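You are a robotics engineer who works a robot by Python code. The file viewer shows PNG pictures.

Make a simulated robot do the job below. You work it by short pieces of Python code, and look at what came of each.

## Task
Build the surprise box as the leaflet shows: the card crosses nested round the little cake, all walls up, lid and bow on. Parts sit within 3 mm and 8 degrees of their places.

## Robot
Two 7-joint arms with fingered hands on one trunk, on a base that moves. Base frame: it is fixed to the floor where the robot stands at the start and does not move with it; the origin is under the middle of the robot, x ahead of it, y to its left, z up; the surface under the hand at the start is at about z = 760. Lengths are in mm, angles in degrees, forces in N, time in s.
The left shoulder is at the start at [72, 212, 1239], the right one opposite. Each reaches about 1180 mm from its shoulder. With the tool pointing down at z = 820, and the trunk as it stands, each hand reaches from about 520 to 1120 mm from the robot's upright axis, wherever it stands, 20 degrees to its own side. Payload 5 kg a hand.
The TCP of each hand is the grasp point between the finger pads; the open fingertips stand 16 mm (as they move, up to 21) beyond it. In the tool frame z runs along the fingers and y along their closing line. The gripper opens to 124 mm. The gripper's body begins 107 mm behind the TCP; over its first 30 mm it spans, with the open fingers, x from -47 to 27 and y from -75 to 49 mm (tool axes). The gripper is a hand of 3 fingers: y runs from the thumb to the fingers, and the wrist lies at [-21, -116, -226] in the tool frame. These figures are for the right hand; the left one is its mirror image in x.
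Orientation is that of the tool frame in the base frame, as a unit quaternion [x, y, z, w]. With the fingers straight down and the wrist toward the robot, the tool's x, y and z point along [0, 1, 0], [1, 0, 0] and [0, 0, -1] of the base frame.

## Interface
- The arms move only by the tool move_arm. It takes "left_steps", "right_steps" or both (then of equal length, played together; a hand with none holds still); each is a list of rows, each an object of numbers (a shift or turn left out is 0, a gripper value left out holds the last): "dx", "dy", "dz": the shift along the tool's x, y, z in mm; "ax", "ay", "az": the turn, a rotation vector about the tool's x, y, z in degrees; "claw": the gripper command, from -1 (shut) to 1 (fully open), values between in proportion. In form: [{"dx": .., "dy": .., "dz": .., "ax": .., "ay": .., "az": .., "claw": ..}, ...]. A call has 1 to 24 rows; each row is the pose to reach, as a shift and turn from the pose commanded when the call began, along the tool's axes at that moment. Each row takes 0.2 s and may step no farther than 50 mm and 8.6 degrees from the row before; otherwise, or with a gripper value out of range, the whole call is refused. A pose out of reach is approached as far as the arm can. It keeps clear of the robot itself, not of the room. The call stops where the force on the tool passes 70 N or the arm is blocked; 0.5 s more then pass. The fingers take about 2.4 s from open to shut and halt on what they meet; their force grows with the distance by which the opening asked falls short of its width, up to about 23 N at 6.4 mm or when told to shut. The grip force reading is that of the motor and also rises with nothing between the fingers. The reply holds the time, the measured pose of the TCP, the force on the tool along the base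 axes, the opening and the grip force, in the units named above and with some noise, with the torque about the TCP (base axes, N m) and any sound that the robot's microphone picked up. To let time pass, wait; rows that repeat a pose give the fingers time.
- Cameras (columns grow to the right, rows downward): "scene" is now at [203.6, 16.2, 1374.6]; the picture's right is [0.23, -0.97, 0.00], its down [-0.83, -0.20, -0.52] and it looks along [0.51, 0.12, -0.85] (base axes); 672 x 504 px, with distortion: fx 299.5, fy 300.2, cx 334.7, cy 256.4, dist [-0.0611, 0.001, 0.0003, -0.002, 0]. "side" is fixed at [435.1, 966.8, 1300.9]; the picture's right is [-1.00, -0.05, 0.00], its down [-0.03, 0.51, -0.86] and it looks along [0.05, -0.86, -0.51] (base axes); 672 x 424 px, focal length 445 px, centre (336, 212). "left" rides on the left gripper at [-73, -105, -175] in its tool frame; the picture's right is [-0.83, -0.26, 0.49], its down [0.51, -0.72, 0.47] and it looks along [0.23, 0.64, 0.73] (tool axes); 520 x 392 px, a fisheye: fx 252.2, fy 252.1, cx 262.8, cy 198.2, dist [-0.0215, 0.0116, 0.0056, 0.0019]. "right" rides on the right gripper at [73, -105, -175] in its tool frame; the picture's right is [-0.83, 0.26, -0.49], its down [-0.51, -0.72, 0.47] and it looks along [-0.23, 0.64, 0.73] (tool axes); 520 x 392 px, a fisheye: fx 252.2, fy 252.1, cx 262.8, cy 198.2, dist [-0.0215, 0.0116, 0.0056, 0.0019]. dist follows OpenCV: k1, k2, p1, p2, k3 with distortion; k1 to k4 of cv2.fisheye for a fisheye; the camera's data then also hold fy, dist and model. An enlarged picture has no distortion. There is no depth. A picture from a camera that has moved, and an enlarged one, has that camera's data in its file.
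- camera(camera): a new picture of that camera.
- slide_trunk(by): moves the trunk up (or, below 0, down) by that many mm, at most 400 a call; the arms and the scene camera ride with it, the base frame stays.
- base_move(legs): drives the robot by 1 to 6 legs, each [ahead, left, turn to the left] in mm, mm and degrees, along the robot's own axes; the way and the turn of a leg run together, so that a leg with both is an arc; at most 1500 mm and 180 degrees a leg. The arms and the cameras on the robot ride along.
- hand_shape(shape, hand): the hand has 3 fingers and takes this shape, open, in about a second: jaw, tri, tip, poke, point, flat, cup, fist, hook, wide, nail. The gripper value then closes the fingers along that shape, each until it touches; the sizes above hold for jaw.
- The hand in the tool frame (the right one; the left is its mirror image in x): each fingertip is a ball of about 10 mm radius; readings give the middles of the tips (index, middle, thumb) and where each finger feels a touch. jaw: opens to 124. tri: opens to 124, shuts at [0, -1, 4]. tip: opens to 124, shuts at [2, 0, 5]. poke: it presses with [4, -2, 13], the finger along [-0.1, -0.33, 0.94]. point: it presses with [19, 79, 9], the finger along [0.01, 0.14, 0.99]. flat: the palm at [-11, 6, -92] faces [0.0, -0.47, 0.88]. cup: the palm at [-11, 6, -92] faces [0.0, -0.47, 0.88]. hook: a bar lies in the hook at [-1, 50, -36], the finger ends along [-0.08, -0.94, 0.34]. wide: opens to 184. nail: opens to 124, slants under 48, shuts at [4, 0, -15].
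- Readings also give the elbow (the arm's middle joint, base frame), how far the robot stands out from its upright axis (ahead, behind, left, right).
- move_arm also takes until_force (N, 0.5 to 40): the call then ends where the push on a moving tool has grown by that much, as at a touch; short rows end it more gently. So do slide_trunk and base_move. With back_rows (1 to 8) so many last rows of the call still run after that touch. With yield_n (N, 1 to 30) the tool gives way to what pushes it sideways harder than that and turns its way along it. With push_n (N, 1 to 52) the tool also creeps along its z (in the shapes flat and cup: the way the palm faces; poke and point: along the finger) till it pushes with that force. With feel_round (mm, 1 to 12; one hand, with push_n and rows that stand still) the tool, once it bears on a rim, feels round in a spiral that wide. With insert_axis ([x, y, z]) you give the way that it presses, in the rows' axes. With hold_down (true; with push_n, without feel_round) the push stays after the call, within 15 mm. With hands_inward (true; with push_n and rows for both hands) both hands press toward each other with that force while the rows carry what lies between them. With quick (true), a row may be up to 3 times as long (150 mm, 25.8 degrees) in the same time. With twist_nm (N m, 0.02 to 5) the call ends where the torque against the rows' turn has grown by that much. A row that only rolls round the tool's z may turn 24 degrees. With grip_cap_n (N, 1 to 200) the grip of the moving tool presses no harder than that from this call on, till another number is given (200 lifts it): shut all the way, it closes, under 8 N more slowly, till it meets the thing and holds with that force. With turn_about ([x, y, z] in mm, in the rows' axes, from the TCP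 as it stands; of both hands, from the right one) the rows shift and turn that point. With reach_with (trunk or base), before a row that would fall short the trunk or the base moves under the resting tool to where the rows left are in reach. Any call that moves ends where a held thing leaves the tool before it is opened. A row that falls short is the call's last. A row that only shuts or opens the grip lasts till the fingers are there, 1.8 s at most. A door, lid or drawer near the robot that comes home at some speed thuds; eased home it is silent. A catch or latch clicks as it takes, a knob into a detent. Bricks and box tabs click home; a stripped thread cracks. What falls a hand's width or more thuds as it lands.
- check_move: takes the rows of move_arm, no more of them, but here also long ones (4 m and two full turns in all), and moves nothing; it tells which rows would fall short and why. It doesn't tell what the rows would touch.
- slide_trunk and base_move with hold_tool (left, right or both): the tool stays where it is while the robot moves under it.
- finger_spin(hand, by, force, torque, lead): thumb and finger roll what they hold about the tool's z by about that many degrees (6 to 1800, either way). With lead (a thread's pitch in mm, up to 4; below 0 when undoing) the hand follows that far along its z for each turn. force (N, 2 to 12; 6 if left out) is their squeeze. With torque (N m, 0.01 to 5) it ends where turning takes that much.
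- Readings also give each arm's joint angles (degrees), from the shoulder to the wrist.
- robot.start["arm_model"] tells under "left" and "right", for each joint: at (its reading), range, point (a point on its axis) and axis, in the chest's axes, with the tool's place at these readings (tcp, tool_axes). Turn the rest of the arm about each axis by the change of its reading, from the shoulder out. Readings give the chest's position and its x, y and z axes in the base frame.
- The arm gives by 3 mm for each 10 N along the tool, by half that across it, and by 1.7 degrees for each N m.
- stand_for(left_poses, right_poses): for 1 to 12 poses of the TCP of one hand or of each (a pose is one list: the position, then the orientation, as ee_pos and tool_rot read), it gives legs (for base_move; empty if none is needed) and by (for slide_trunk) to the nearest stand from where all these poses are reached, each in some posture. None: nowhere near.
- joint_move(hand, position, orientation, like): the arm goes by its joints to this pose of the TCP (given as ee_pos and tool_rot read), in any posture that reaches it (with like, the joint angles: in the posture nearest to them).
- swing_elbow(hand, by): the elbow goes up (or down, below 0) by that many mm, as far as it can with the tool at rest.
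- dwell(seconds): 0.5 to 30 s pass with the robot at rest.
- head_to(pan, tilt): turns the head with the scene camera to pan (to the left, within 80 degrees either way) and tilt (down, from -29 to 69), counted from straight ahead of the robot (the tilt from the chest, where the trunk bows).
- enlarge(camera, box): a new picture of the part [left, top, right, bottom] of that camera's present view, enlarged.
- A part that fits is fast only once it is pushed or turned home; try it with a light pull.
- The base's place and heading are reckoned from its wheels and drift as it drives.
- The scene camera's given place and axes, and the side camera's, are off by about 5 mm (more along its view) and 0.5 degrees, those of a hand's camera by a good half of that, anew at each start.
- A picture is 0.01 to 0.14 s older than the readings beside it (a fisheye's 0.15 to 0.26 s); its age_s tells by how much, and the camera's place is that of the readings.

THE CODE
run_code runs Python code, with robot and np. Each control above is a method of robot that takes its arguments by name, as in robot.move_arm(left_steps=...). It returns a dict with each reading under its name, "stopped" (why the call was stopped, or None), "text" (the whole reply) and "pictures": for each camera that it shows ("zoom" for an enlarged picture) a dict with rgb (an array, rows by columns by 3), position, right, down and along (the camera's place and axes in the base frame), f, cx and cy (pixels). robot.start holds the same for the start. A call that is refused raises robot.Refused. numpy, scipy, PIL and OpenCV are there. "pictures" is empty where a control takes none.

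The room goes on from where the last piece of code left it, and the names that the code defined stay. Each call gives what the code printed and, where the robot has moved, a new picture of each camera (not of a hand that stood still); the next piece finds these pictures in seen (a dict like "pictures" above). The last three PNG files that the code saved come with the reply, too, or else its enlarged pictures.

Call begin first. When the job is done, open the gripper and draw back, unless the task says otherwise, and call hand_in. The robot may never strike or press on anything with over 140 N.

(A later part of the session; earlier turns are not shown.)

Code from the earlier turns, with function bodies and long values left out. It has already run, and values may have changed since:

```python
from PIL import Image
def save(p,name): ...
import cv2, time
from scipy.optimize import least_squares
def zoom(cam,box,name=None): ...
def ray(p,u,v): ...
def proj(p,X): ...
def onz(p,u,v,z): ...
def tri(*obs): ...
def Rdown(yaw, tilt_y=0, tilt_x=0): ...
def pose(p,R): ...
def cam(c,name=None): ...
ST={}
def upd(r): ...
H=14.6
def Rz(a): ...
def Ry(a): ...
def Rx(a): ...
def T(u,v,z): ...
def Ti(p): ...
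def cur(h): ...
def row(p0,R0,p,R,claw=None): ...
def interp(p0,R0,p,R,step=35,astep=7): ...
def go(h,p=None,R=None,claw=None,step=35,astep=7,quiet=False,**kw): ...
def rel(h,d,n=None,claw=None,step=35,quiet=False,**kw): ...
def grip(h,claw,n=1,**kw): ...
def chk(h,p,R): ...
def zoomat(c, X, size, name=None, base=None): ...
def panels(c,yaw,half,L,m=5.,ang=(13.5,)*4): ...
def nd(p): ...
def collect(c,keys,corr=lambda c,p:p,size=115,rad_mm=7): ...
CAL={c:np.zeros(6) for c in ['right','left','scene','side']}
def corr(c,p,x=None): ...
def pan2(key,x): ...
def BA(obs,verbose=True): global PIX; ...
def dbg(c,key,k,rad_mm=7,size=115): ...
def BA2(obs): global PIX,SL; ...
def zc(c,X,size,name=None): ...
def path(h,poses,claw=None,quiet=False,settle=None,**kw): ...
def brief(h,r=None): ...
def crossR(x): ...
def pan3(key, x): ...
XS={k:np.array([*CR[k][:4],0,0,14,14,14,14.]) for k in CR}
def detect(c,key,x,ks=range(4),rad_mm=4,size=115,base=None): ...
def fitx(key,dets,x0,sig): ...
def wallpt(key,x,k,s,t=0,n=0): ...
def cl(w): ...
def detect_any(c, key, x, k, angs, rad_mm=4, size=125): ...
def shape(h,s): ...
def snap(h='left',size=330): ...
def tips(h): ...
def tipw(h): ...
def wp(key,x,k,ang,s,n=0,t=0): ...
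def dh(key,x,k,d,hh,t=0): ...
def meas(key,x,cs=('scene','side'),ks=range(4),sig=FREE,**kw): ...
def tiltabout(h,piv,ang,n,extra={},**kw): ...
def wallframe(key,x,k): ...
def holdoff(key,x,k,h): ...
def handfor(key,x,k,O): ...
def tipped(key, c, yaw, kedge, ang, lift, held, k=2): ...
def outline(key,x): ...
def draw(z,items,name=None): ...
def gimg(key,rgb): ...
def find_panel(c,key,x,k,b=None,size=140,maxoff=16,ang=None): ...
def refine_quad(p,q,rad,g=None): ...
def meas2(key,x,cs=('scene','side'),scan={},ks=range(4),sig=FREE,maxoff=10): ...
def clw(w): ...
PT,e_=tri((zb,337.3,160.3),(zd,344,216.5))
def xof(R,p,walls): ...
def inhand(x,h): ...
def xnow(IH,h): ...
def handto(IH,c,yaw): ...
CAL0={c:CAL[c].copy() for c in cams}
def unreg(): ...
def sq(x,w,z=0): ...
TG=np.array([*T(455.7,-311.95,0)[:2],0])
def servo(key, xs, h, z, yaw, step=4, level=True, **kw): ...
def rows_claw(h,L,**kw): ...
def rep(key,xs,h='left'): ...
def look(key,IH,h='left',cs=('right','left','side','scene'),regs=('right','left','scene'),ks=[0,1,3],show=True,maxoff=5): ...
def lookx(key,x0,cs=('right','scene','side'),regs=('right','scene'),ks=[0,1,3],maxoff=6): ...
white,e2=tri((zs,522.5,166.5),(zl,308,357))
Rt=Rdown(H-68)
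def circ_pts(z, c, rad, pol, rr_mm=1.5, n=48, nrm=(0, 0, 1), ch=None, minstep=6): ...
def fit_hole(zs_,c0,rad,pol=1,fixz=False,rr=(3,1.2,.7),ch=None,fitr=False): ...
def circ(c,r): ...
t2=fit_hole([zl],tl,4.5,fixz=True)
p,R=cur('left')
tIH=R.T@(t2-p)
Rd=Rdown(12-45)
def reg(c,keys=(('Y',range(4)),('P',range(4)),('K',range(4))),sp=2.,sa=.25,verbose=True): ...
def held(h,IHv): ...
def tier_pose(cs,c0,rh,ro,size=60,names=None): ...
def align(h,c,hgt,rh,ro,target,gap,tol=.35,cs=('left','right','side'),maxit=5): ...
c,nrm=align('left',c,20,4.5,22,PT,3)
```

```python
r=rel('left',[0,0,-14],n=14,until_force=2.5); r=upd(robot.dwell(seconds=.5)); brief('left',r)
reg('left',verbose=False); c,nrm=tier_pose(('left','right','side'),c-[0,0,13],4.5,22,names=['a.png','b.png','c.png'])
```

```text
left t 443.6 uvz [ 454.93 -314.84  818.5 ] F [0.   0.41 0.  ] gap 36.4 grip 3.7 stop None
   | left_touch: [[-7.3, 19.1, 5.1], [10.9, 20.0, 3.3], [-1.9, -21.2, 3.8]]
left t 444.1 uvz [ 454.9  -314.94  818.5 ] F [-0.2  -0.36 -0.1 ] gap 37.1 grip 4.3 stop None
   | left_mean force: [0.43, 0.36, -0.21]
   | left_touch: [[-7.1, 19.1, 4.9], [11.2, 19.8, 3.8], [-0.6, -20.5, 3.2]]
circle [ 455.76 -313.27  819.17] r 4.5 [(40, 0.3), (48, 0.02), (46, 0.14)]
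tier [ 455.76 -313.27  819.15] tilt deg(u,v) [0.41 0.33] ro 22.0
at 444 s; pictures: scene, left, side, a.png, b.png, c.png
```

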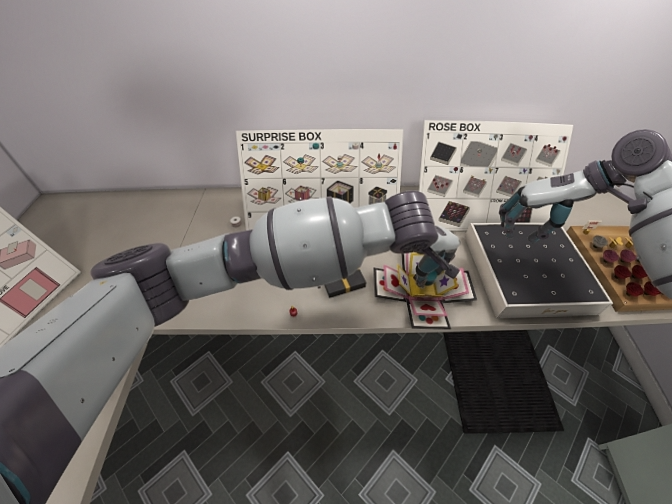

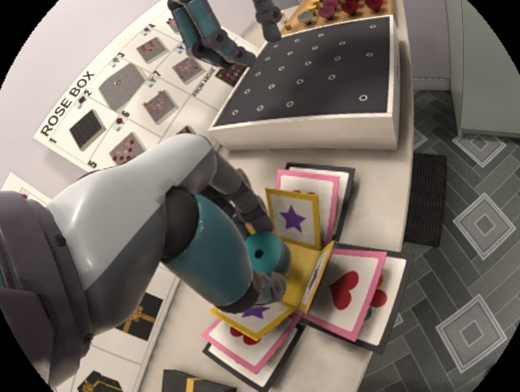

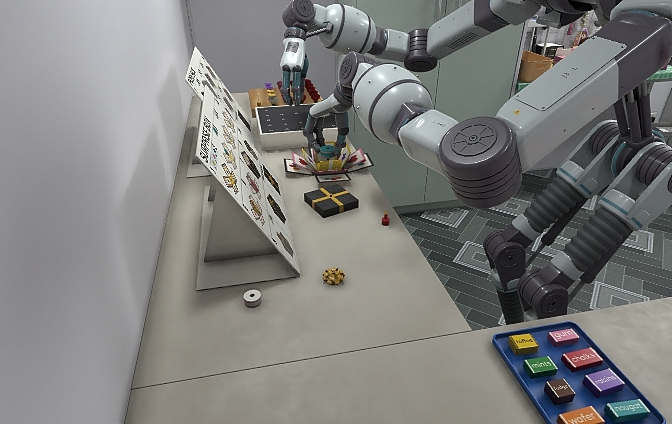

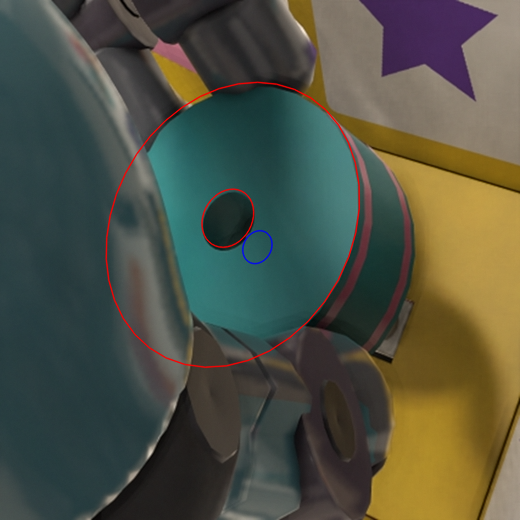

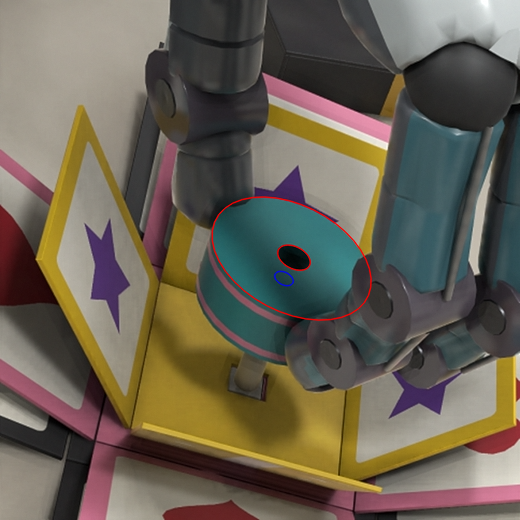

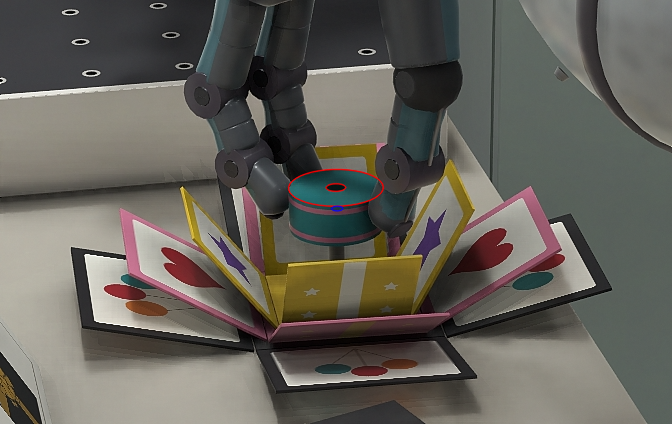

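```python
r=rel('left',T(0,.8,-29),n=15,until_force=2.5); r=upd(robot.dwell(seconds=.5)); brief('left',r)
c,nrm=tier_pose(('right','side'),c-[0,0,29],4.5,22)
zc('right',c,110,'a.png'); zc('left',c,110,'b.png'); zc('side',c,110,'c.png');
```

```text
left t 447.5 uvz [ 454.75 -315.52  789.3 ] F [ 0.14 -0.24 -0.7 ] gap 37.1 grip 4.4 stop None
   | left_touch: [[-6.7, 19.5, 4.9], [10.4, 18.6, 4.0], [-1.2, -21.6, 2.4]]
left t 448.0 uvz [ 454.73 -315.61  789.4 ] F [ 0.24 -0.68  0.4 ] gap 37.1 grip 4.1 stop None
   | left_mean force: [-0.25, -0.42, -0.2]
   | left_touch: [[-7.0, 18.6, 4.4], [11.8, 18.8, 4.0], [-1.6, -21.0, 3.0]]
circle [ 455.9  -312.7   789.74] r 4.5 [(21, 0.1), (8, 0.22)]
tier [ 455.77 -312.84  789.76] tilt deg(u,v) [0.38 0.62] ro 21.97
at 448 s; pictures: scene, left, side, a.png, b.png, c.png
```

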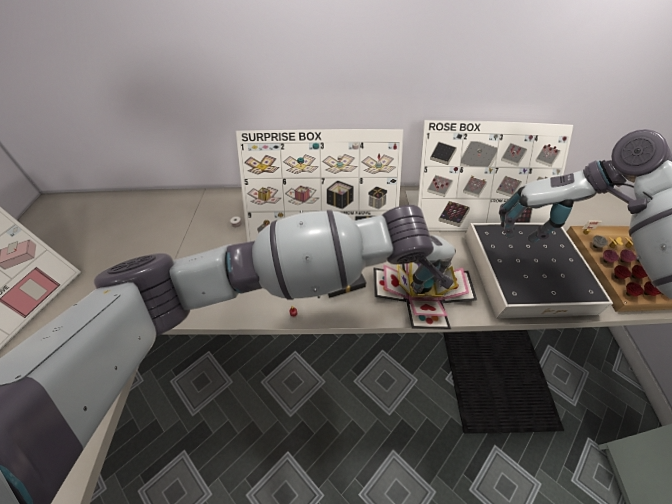

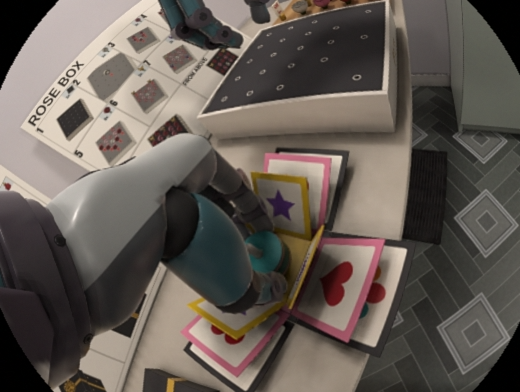

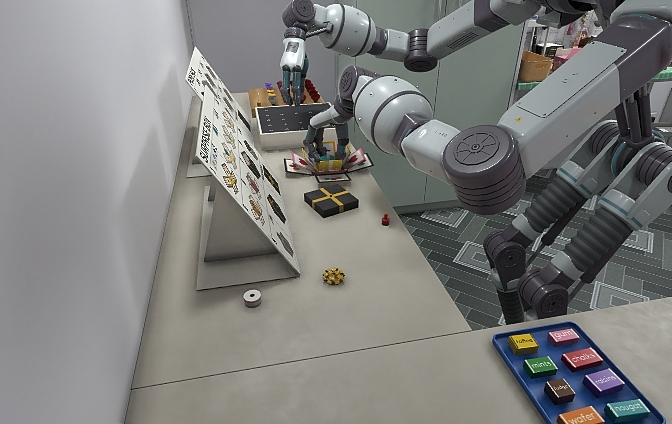

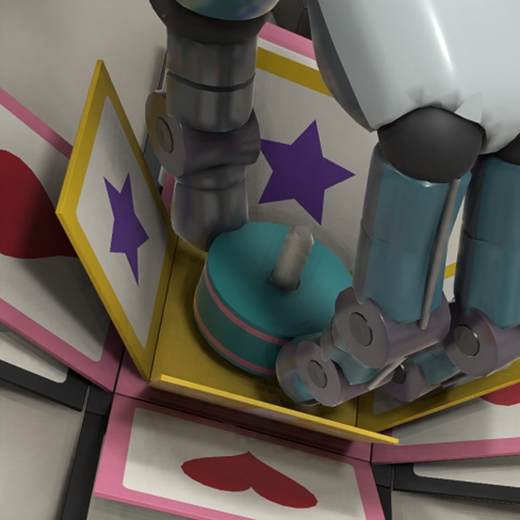

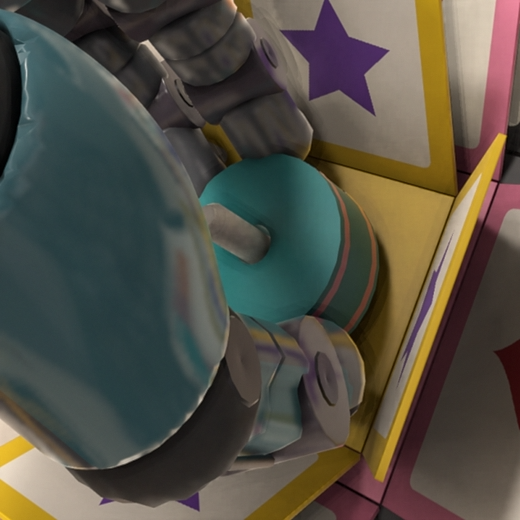

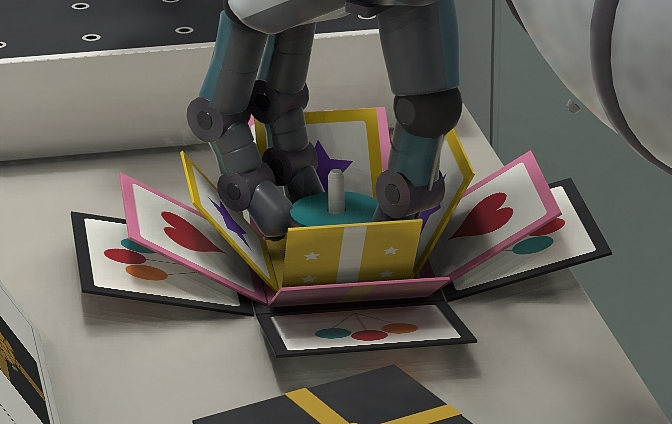

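```python
r=rel('left',T(0,.5,-3.5),n=4,until_force=2.5)
grip('left',cl(44),5)
rel('left',[0,0,90],step=10,quiet=True)
go('left',T(500,100,900),Rdown(H-45),quiet=True)
unreg()
def survey():
    XS['Y']=meas2('Y',XS['Y'],cs=('scene','side'),maxoff=5); XS['P']=meas2('P',XS['P'],cs=('scene','side'),maxoff=4,sig=[3,3,.1,2,.05,.05,3,3,3,3])
survey()
Z=[zc('scene',c,60),zc('right',c,60),zc('side',c,60)]
def post_top(Z,guess):
    for z in Z: print(proj(z,guess))
ct,_=tier_pose(('scene','right'),np.array([*PT[:2],783.7]),4.5,22,names=['a.png','b.png'])
```

```text
left t 449.1 uvz [ 452.09 -312.65  786.3 ] F [ 0.08  0.7  -0.4 ] gap 37.1 grip 4.2 stop None
   | left_touch: [[-7.0, 18.9, 5.1], [10.8, 19.9, 4.3], [-1.2, -21.1, 3.6]]
left t 451.1 uvz [ 452.02 -312.53  786.4 ] F [-0.   -0.41  0.4 ] gap 42.7 grip 0.1 stop None
   | left_mean force: [-0.03, 0.14, 0.07]
   off by 3.7 0.5
Y uvz [ 458.49 -313.09  760.92] ypr [12.13 -0.01  0.17] walls [50.6  53.72 61.44 53.6 ] [('sc0', 0.12), ('sc1', 0.14), ('sc3', 0.17)]
P uvz [ 455.98 -311.89  761.82] ypr [11.26  0.15  0.03] walls [32.39 31.73 31.02 33.09] [('sc0', 2.85), ('sc2', 0.18)]
circle [ 455.77 -312.64  782.78] r 4.5 [(34, 0.08), (6, 0.09)]
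tier [ 455.71 -312.7   782.79] tilt deg(u,v) [0.76 0.01] ro 22.12
at 456 s; pictures: scene, left, side, a.png, b.png
```

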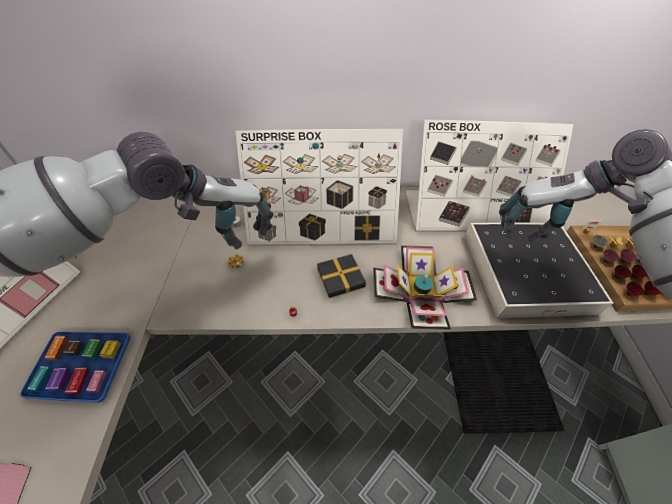

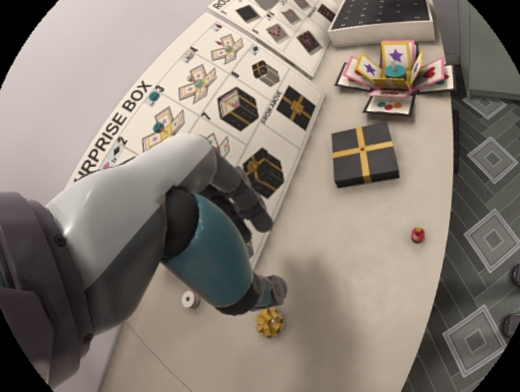

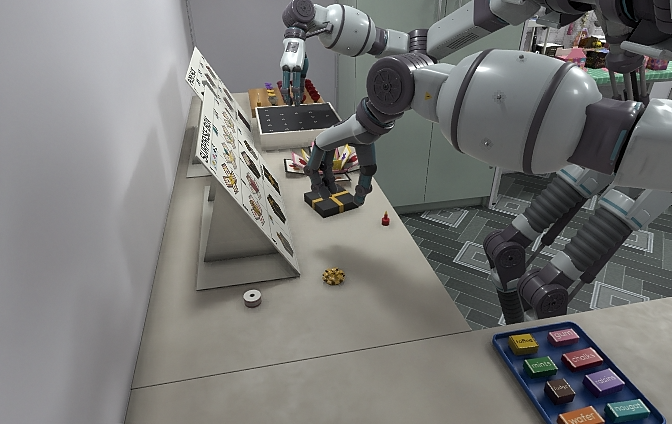

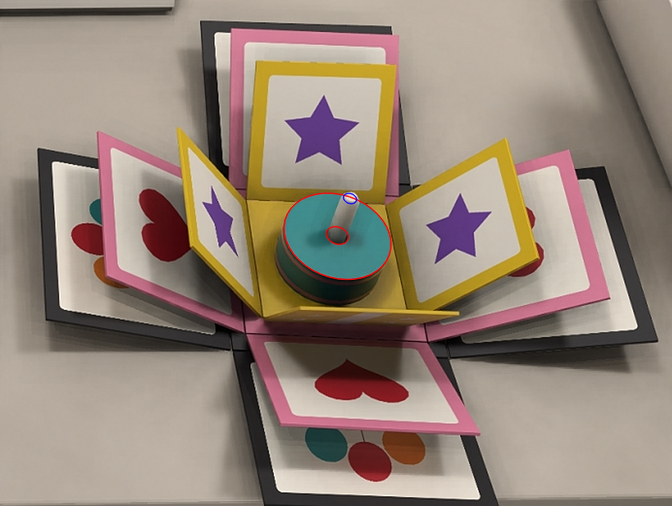

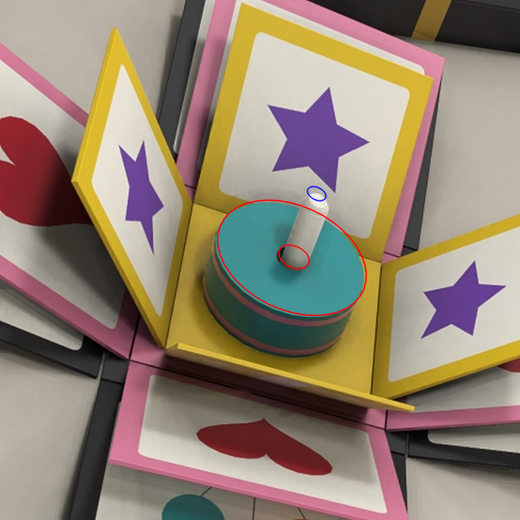

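```python
Rt=Rdown(H-68)
go('left',T(580,310,880),Rt,claw=cl(44),quiet=True); go('left',T(685,270,840),Rt,step=20,quiet=True)
TIGHT=[3,3,.05,2,.03,.03,5,5,5,5]
def survey(keys='YP',cs=('scene','side')):
    for key in keys:
        x=XS[key].copy(); x[2]={'Y':763.2,'P':761.9,'K':760.65}[key]; x[4:6]=0; d=[]
        for c in cs:
            b=corr(c,cam(c))
            for k in range(4): d+=find_panel(c,key,x,k,b,maxoff=5)
        import io,contextlib
        good=[]
        for a in d:
            with contextlib.redirect_stdout(io.StringIO()): xx=fitx(key,[a],x,TIGHT)
            Q=pan3(key,xx)[a[2]]; z=a[1]; r=np.sqrt((((proj(z,Q)-a[3])*((Q-z['position'])@z['along'])[:,None]/z['f'])**2).mean())
            if r<.45: good.append(a)
        XS[key]=fitx(key,good,x,TIGHT)
XS['Y'][:3]=T(456.7,-311.64,763.2); survey()
wl=fit_hole([zc('left',white,50)],white,4.5,fixz=True,fitr=True)
def find_post(z,guess):
    return proj(z,guess)[0]
za=zc('scene',PT,40); zb=zc('side',PT,40)
ia=draw(za,[(circ(PT,2.6),(0,0,255))]); ib=draw(zb,[(circ(PT,2.6),(0,0,255))])
def crop(im,z,X,r=40,s=5):
    u,v=(proj(z,X)[0]).round().astype(int); return cv2.resize(im[max(0,v-r):v+r,max(0,u-r):u+r],None,fx=s,fy=s,interpolation=cv2.INTER_CUBIC)
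Image.fromarray(np.hstack([crop(ia,za,PT),crop(ib,zb,PT)])).save('a.png')
```

```text
off by 2.2 0.3
   off by 3.5 0.2
Y uvz [ 456.87 -312.26  763.17] ypr [12.1  -0.01  0.  ] walls [51.38 54.17 61.44 53.66] [('sc0', 0.11), ('sc1', 0.22), ('sc3', 0.22), ('si3', 2.51)]
P uvz [ 456.41 -312.17  761.9 ] ypr [11.18 -0.    0.  ] walls [32.39 31.73 30.78 33.09] [('sc2', 0.03)]
circle [689.14 207.16 775.29] r 4.53 [(48, 0.0)]
at 460 s; pictures: scene, left, side, a.png
```

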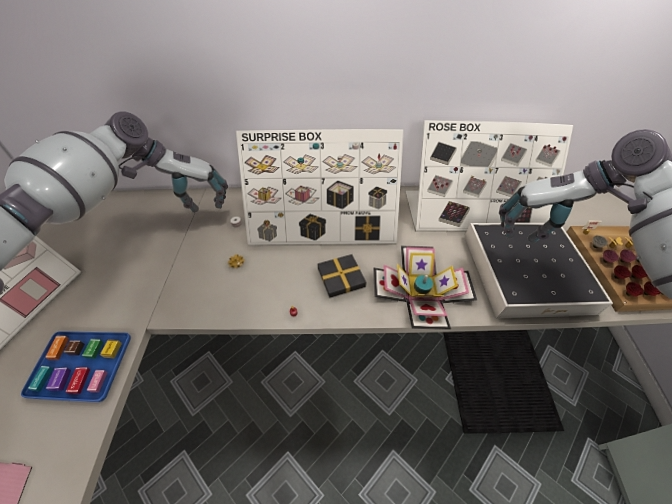

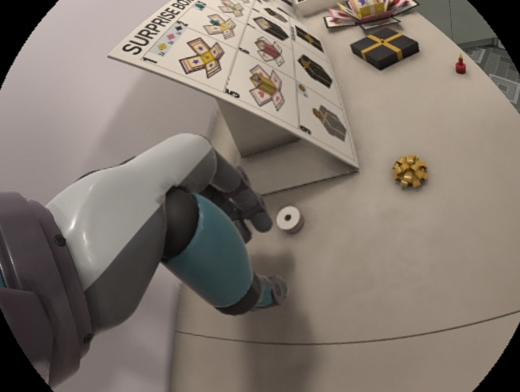

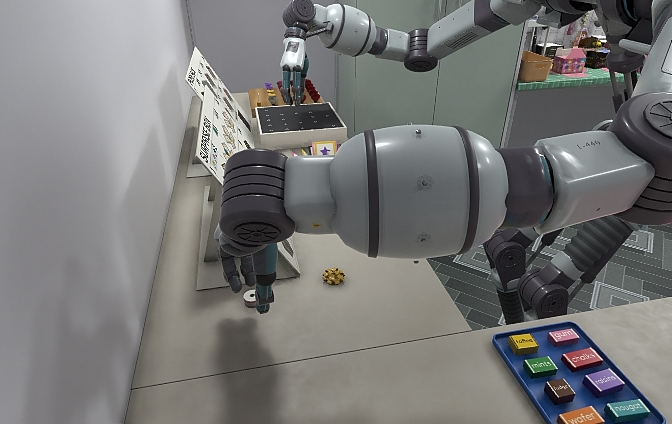

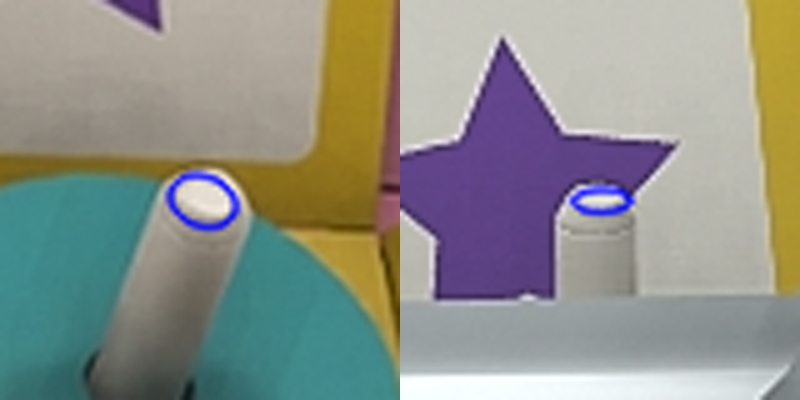

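```python
Rw=Rdown(H-12)
go('left',T(680,290,835),Rw,quiet=True); gp=np.array([*wl[:2],777.3])-Rw@[2.5,-1,0]
go('left',gp+T(0,35,28),Rw,step=12,quiet=True)
zc('scene',T(680,170,880),330,'a.png'); zc('side',T(680,170,860),380,'b.png')
wl=fit_hole([zc('left',white,50)],wl,4.5,fixz=True)
```

```text
off by 2.9 0.2
   off by 2.2 0.1
circle [689.34 206.52 775.29] r 4.5 [(48, 0.02)]
at 464 s; pictures: scene, left, side, a.png, b.png
```

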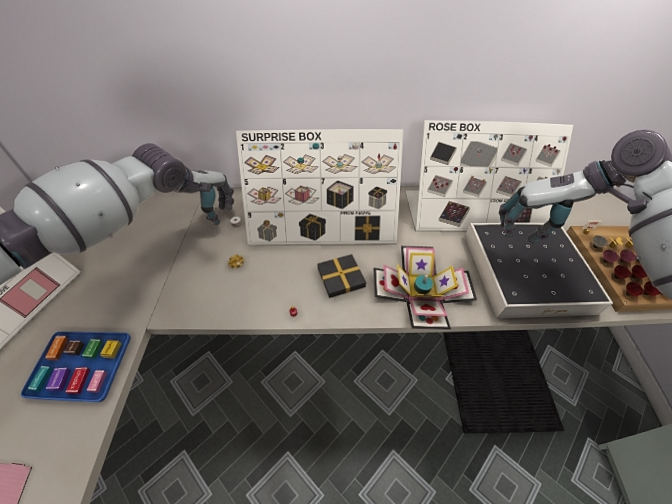

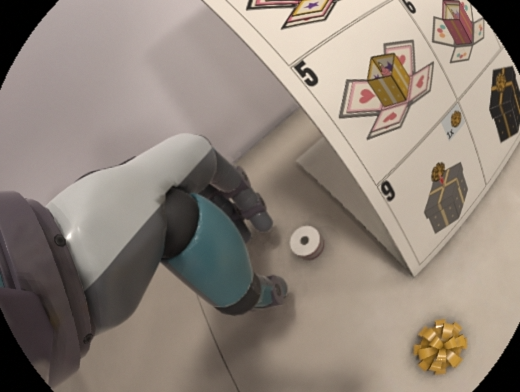

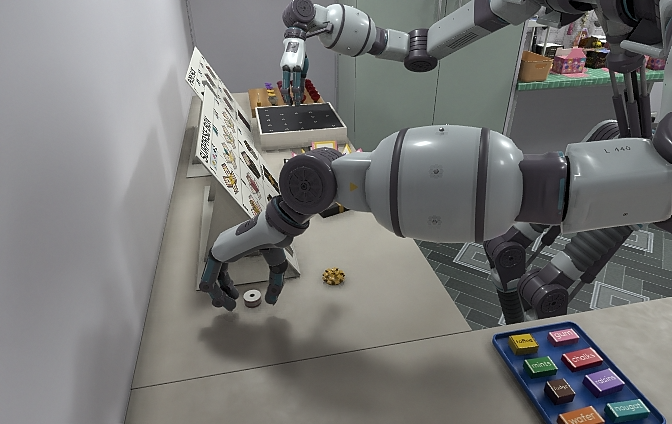

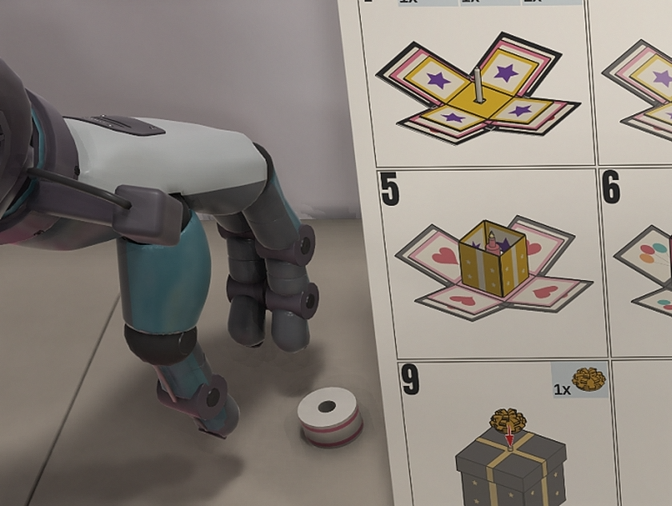

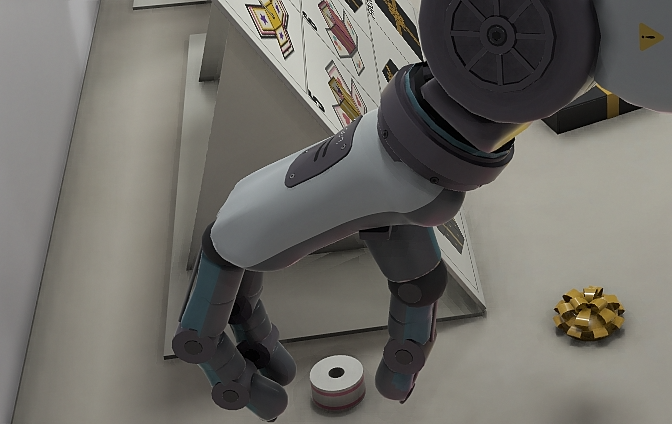

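```python
gp=np.array([*wl[:2],777.6])-Rw@[2.5,-1,0]
r=go('left',gp+T(0,0,24),Rw,step=4,until_force=2.5)
if not r['stopped']:
    upd(robot.dwell(seconds=.5)); wl=fit_hole([zc('left',wl,50)],wl,4.5,fixz=True); gp=np.array([*wl[:2],777.6])-Rw@[2.5,-1,0]
    r=go('left',gp,Rw,step=3,until_force=2.5); upd(robot.dwell(seconds=.5))
    r=grip('left',cl(32),1,grip_cap_n=5); r=grip('left',cl(10),4,grip_cap_n=5); print(tips('left').tolist())
    zl=zc('left',wl,60,'a.png'); w2=fit_hole([zl],wl,4.5,fixz=True)
```

```text
left t 466.6 uvz [689.16 202.73 803.4 ] F [ 1.01 -0.47 -1.  ] gap 43.9 grip 0.1 stop None
   off by 2.2 0.5
circle [689.57 206.13 775.29] r 4.55 [(48, 0.01)]
left t 469.2 uvz [690.36 204.59 776.2 ] F [-0.19  0.05  0.  ] gap 43.9 grip 0.0 stop None
left t 471.0 uvz [690.43 204.47 776.4 ] F [-0.24  0.27 -0.2 ] gap 33.9 grip 0.2 stop None
   | left_mean force: [-0.08, -0.08, 0.05]
left t 472.4 uvz [690.36 204.59 776.3 ] F [-0.77  0.61 -0.4 ] gap 25.7 grip 4.4 stop None
   | left_mean force: [-0.11, -0.09, 0.08]
   | left_touch: [[-6.2, 14.5, 4.5], -, [-1.8, -12.4, 2.5]]
[[-9.6, 21.8, 5.0], [15.3, 20.0, 4.4], [0.0, -21.8, 3.0]]
circle [690.52 206.2  775.29] r 4.5 [(48, 0.01)]
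at 472 s; pictures: scene, left, side, a.png
```

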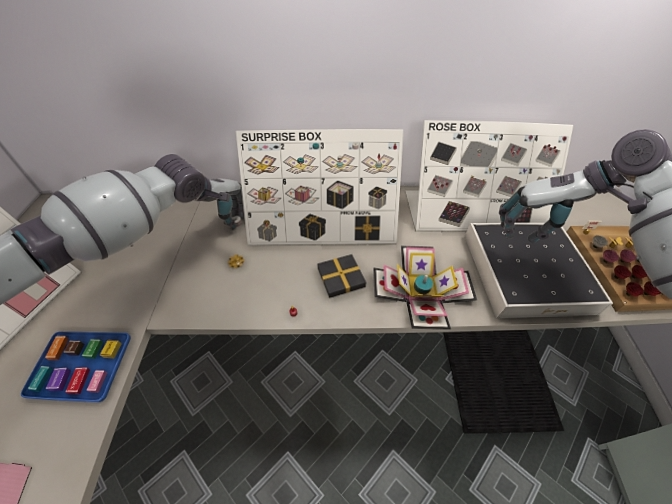

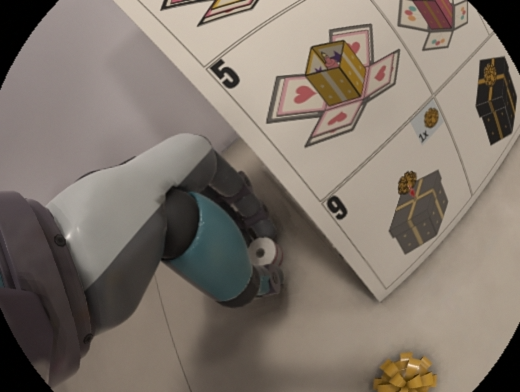

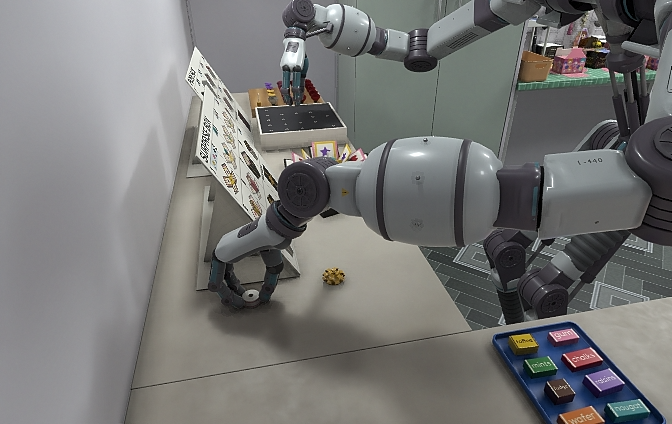

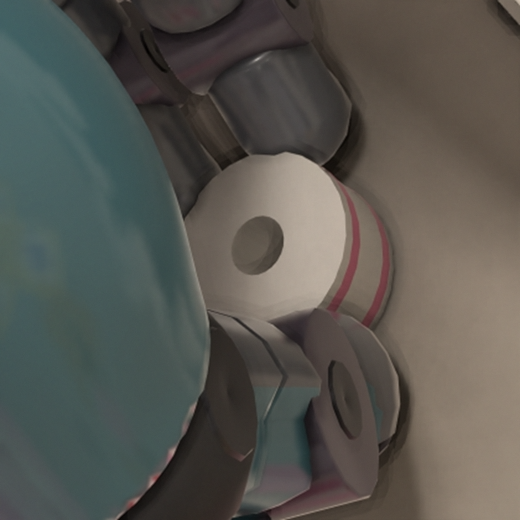

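```python
r=grip('left',cl(8),3,grip_cap_n=7)
w2=fit_hole([zc('left',wl,60)],wl,4.5,fixz=True); p,R=cur('left'); wIH=R.T@(w2-p); print(wIH)
rel('left',[0,0,22],step=6); rel('left',T(0,70,10),step=12,quiet=True); go('left',T(560,290,880),Rw,step=25,quiet=True)
# re-measure the post while the view is free
unreg(); survey()
za=zc('scene',PT,40); zb=zc('side',PT,40)
PT1=PT+T(.4,-.4,0)
ia=draw(za,[(circ(PT1,2.6),(0,0,255))]); ib=draw(zb,[(circ(PT1,2.6),(0,0,255))])
Image.fromarray(np.hstack([crop(ia,za,PT),crop(ib,zb,PT)])).save('a.png')
```

```text
left t 473.2 uvz [690.43 204.47 776.5 ] F [-0.12 -0.07  0.8 ] gap 22.6 grip 6.9 stop None
   | left_mean force: [0.37, -0.01, 0.32]
   | left_touch: [[-5.6, 13.7, 4.7], [10.2, 11.9, 4.8], [-1.3, -12.8, 2.9]]
circle [690.12 206.42 775.29] r 4.5 [(48, 0.01)]
[ 1.84 -0.71  1.21]
left t 474.5 uvz [689.95 204.59 798.5 ] F [ 0.58 -0.15 -0.2 ] gap 23.2 grip 7.1 stop None
   | left_mean force: [0.15, -0.33, 0.05]
   | left_touch: [[-5.1, 15.1, 4.9], [9.7, 11.7, 4.1], [-0.5, -13.2, 3.2]]
   off by 2.5 0.6
Y uvz [ 456.82 -312.17  763.05] ypr [12.04  0.    0.04] walls [51.22 54.26 61.44 53.69] [('sc0', 0.1), ('sc1', 0.27), ('sc3', 0.18), ('si3', 0.8)]
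P uvz [ 455.98 -312.17  761.84] ypr [11.    0.02  0.05] walls [32.39 31.73 31.06 30.49] [('sc2', 0.21), ('si2', 0.18), ('si3', 1.37)]
at 478 s; pictures: scene, left, side, a.png
```

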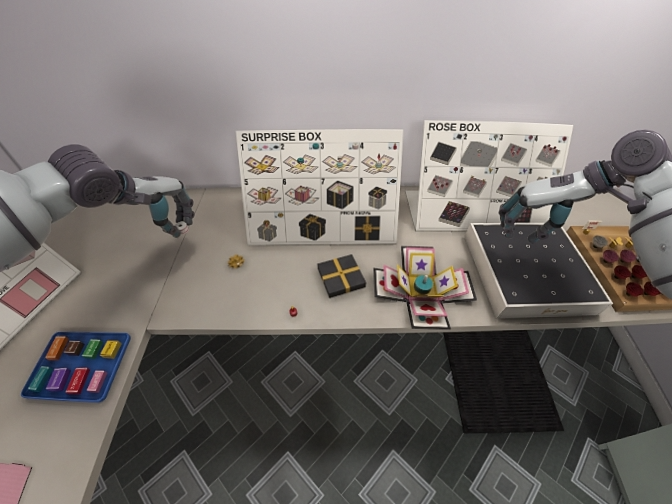

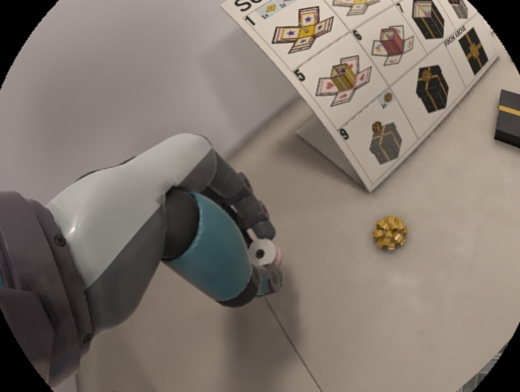

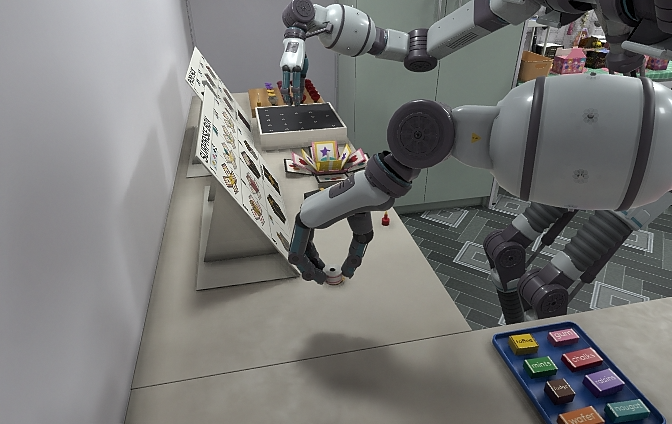

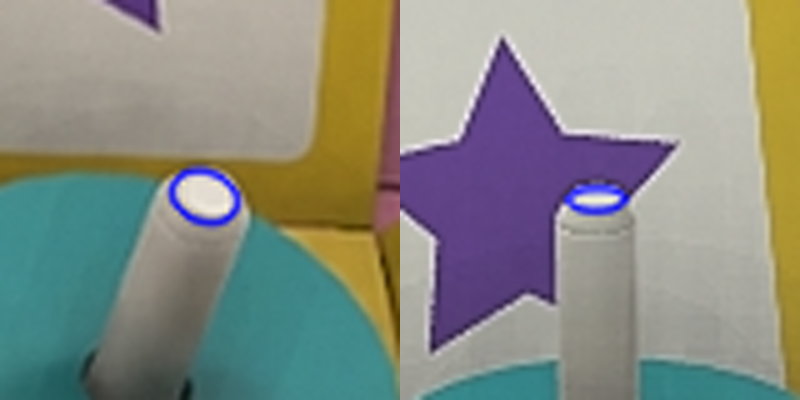

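```python
PT=PT1.copy(); TG=np.array([*PT[:2],0])
XS['P'][9]=33.1; XS['P'][:3]=T(456.2,-311.9,761.9); XS['P'][3]=11.2
reg('right',keys=(('Y',range(4)),('P',[3])))
zr=zc('right',PT,30); ir=draw(zr,[(circ(PT,2.6),(0,0,255))]); Image.fromarray(crop(ir,zr,PT,60,4)).save('a.png')
go('left',T(470,50,890),Rd,step=25,quiet=True)
go('left',TG+[0,0,890]-Rd@wIH,Rd,step=25,quiet=True)
go('left',TG+[0,0,845]-Rd@wIH,Rd,step=10)
reg('left',keys=(('Y',range(4)),('P',[2])))
c,nrm=tier_pose(('left','right','side'),held('left',wIH),4.5,15,names=['b.png','c.png'])
```

```text
reg right [ 2.19 -1.7  -3.06 -0.24 -0.15 -0.33] [('Y0', 0.22), ('Y2', 0.32), ('P3', 0.22)]
   off by 2.8 0.5
   off by 3.1 0.3
left t 486.1 uvz [ 455.21 -313.78  844.9 ] F [ 0.25  0.56 -0.2 ] gap 22.9 grip 6.8 stop None
   | left_mean force: [0.13, -0.07, -0.03]
   | left_touch: [[-5.2, 15.7, 5.1], [9.2, 11.7, 4.4], [-0.8, -12.4, 3.0]]
reg left [ 0.2   0.19 -0.87 -0.07  0.14  0.03] [('Y1', 0.22), ('Y3', 0.2)]
circle [ 456.21 -312.51  844.21] r 4.5 [(48, 0.05), (48, 0.09), (7, 0.13)]
tier [ 456.24 -312.5   844.21] tilt deg(u,v) [-0.04 -1.27] ro 14.87
at 486 s; pictures: scene, left, side, a.png, b.png, c.png
```

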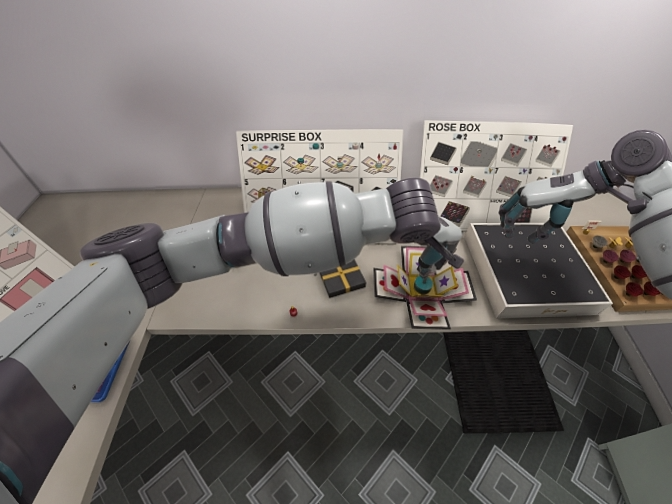

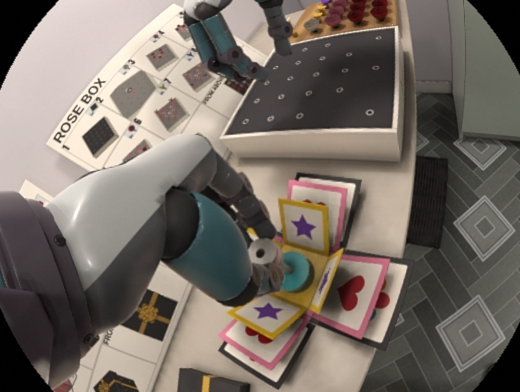

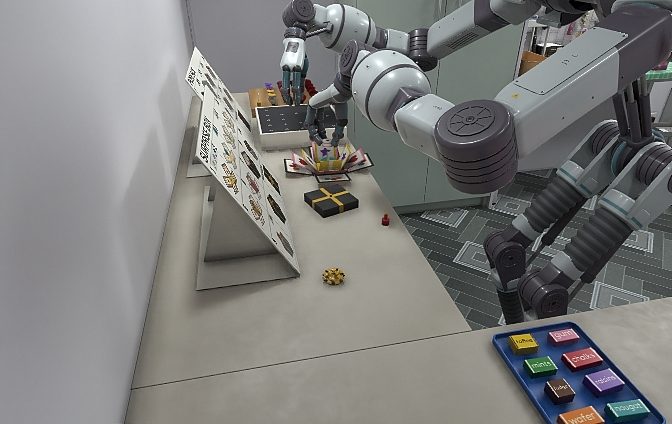

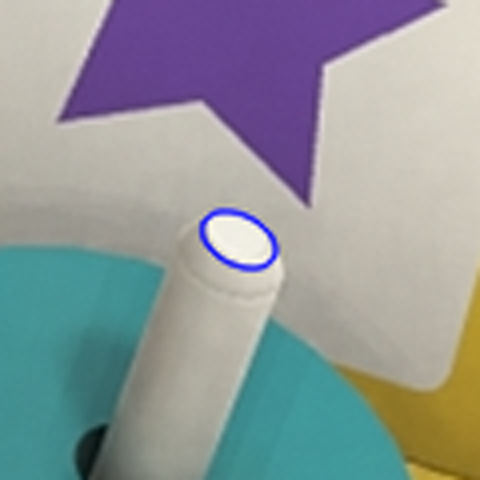

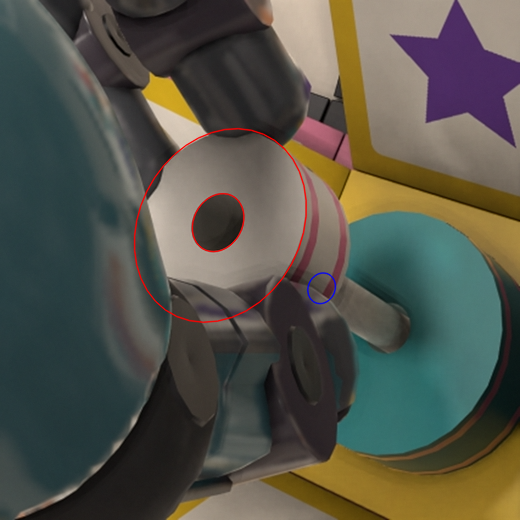

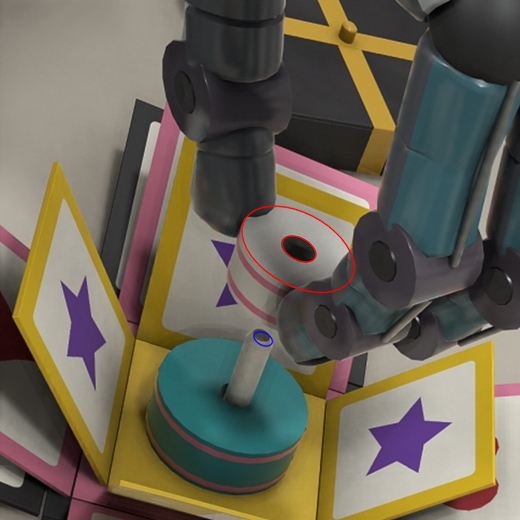

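```python
_reg=reg
def align(h,c,hgt,rh,ro,target,gap,tol=.35,cs=('left','right','side'),maxit=5):
    for it in range(maxit):
        if h in cs: reg(h,keys=(('Y',range(4)),('P',[2])),verbose=False)
        c,nrm=tier_pose(cs,c,rh,ro); d=target+[0,0,gap]-(c-nrm*hgt)
        print('  need',Ti(d))
        if np.linalg.norm(d[:2])<tol and abs(d[2])<1.5: break
        if it==maxit-1: break
        if abs(d[2])<1: d[2]=0
        if it>0: d[:2]*=.7
        rel(h,d,step=4,quiet=True,settle=3); c=c+d
    return c,nrm,d
c,nrm,d=align('left',c,16,4.5,15,PT,2,cs=('left','right'),tol=.4)
if np.linalg.norm(d[:2])<.8:
    r=rel('left',[0,0,-12],n=12,until_force=2.5); r=upd(robot.dwell(seconds=.5)); brief('left',r)
    c,nrm=tier_pose(('right','side'),c-[0,0,12],4.5,15,names=['a.png','b.png'])
```

```text
circle [ 456.17 -312.48  844.2 ] r 4.5 [(48, 0.05), (48, 0.07)]
tier [ 456.2  -312.47  844.19] tilt deg(u,v) [-0.28 -1.39] ro 14.91
  need [ -0.34  -0.2  -17.02]
circle [ 456.14 -311.68  825.56] r 4.5 [(48, 0.02), (48, 0.03)]
tier [ 456.16 -311.65  825.54] tilt deg(u,v) [-0.66 -0.88] ro 14.9
  need [-0.4  -0.88  1.63]
circle [ 456.16 -312.73  827.81] r 4.5 [(48, 0.04), (48, 0.04)]
tier [ 456.17 -312.71  827.81] tilt deg(u,v) [-0.66 -0.9 ] ro 14.86
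  need [-0.41  0.18 -0.64]
circle [ 455.13 -312.73  827.66] r 4.5 [(48, 0.02), (48, 0.05)]
tier [ 455.13 -312.71  827.66] tilt deg(u,v) [-0.68 -0.86] ro 14.89
  need [ 0.62  0.19 -0.48]
circle [ 456.45 -312.61  827.81] r 4.5 [(48, 0.02), (48, 0.05)]
tier [ 456.46 -312.6   827.8 ] tilt deg(u,v) [-0.2  -1.23] ro 14.85
  need [-0.57 -0.02 -0.63]
left t 493.4 uvz [ 455.34 -312.05  815.5 ] F [ 0.05 -0.22  1.1 ] gap 23.7 grip 7.0 stop None
   | left_touch: [[-5.2, 14.8, 5.1], [10.1, 11.8, 3.6], [-0.9, -13.3, 3.3]]
left t 493.9 uvz [ 455.34 -312.05  815.6 ] F [ 0.46 -0.22  0.  ] gap 23.7 grip 6.4 stop None
   | left_mean force: [-0.17, -0.14, 0.13]
   | left_touch: [[-4.5, 14.6, 4.9], [9.7, 12.1, 3.3], [-0.7, -13.1, 3.5]]
circle [ 456.4  -310.89  815.57] r 4.5 [(48, 0.08), (22, 0.16)]
tier [ 456.38 -310.92  815.52] tilt deg(u,v) [-1.13 -1.15] ro 15.15
at 494 s; pictures: scene, left, side, a.png, b.png
```

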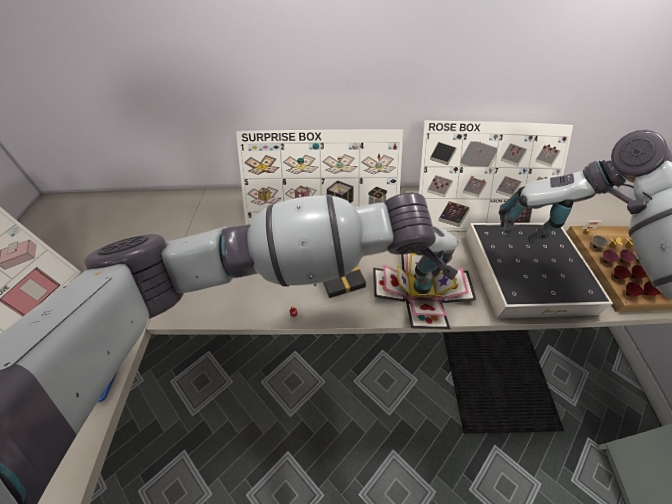

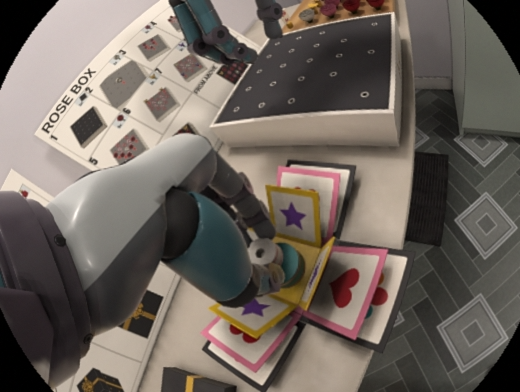

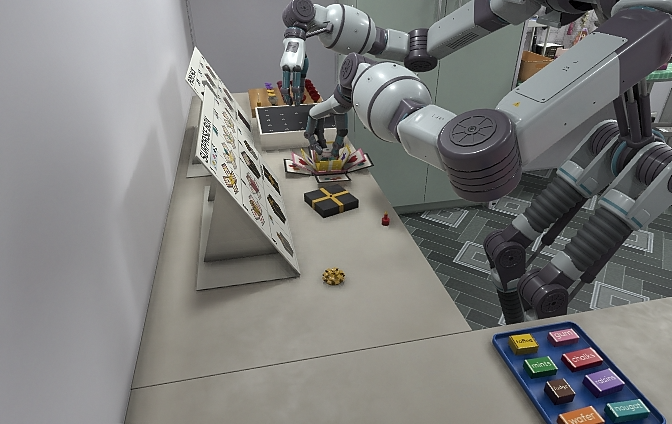

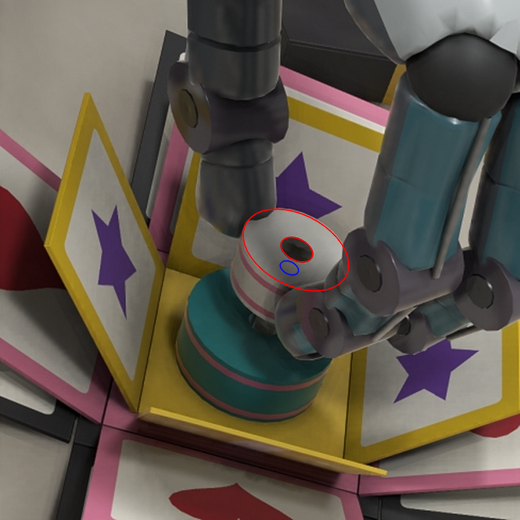

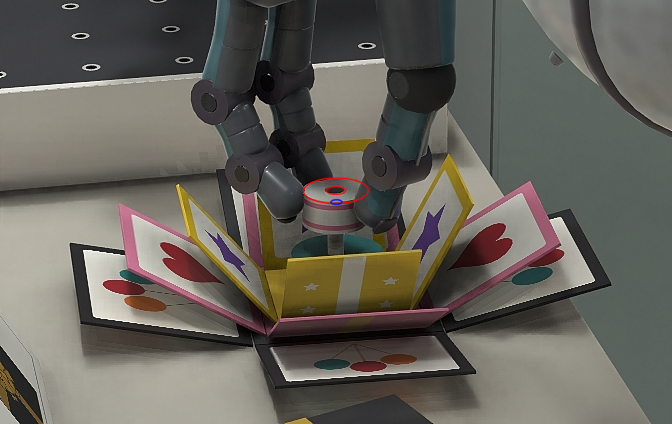

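```python
r=rel('left',[0,0,-15],n=15,until_force=2.5); upd(robot.dwell(seconds=.5))
grip('left',cl(32),5)
rel('left',[0,0,80],step=10,quiet=True)
go('left',T(420,130,880),Rdown(H),quiet=True)
cand=T(386.5,7,798)
za=zc('scene',PT,40); zb=zc('side',PT,40); zr=zc('right',PT,40)
Image.fromarray(np.hstack([crop(draw(z,[(circ(PT,2.6),(0,0,255))]),z,PT,70,3) for z in(za,zb,zr)])).save('a.png')
CAL['left']=CAL0['left'].copy()
zc1=zc('left',cand-[0,0,18],50,'b.png'); zc2=zc('side',cand-[0,0,18],50); zc3=zc('scene',cand-[0,0,18],50)
Image.fromarray(np.hstack([crop(z['rgb'],z,cand-[0,0,18],75,4) for z in(zc2,zc3)])).save('c.png'); print(proj(zc2,cand-[0,0,18]).round(),proj(zc3,cand-[0,0,18]).round())
```

```text
left t 497.3 uvz [ 454.55 -313.5   802.8 ] F [ 0.09 -0.85 -0.3 ] gap 22.1 grip 6.9 stop None
   | left_touch: [[-4.9, 14.4, 5.2], [9.8, 12.8, 4.0], [-1.3, -13.1, 2.4]]
left t 499.8 uvz [ 454.55 -313.5   803.  ] F [0.83 0.4  0.  ] gap 31.5 grip 0.1 stop None
   | left_mean force: [0.11, 0.16, -0.18]
   off by 2.1 0.4
[[337. 213.]] [[339. 251.]]
at 505 s; pictures: scene, left, side, a.png, b.png, c.png
```

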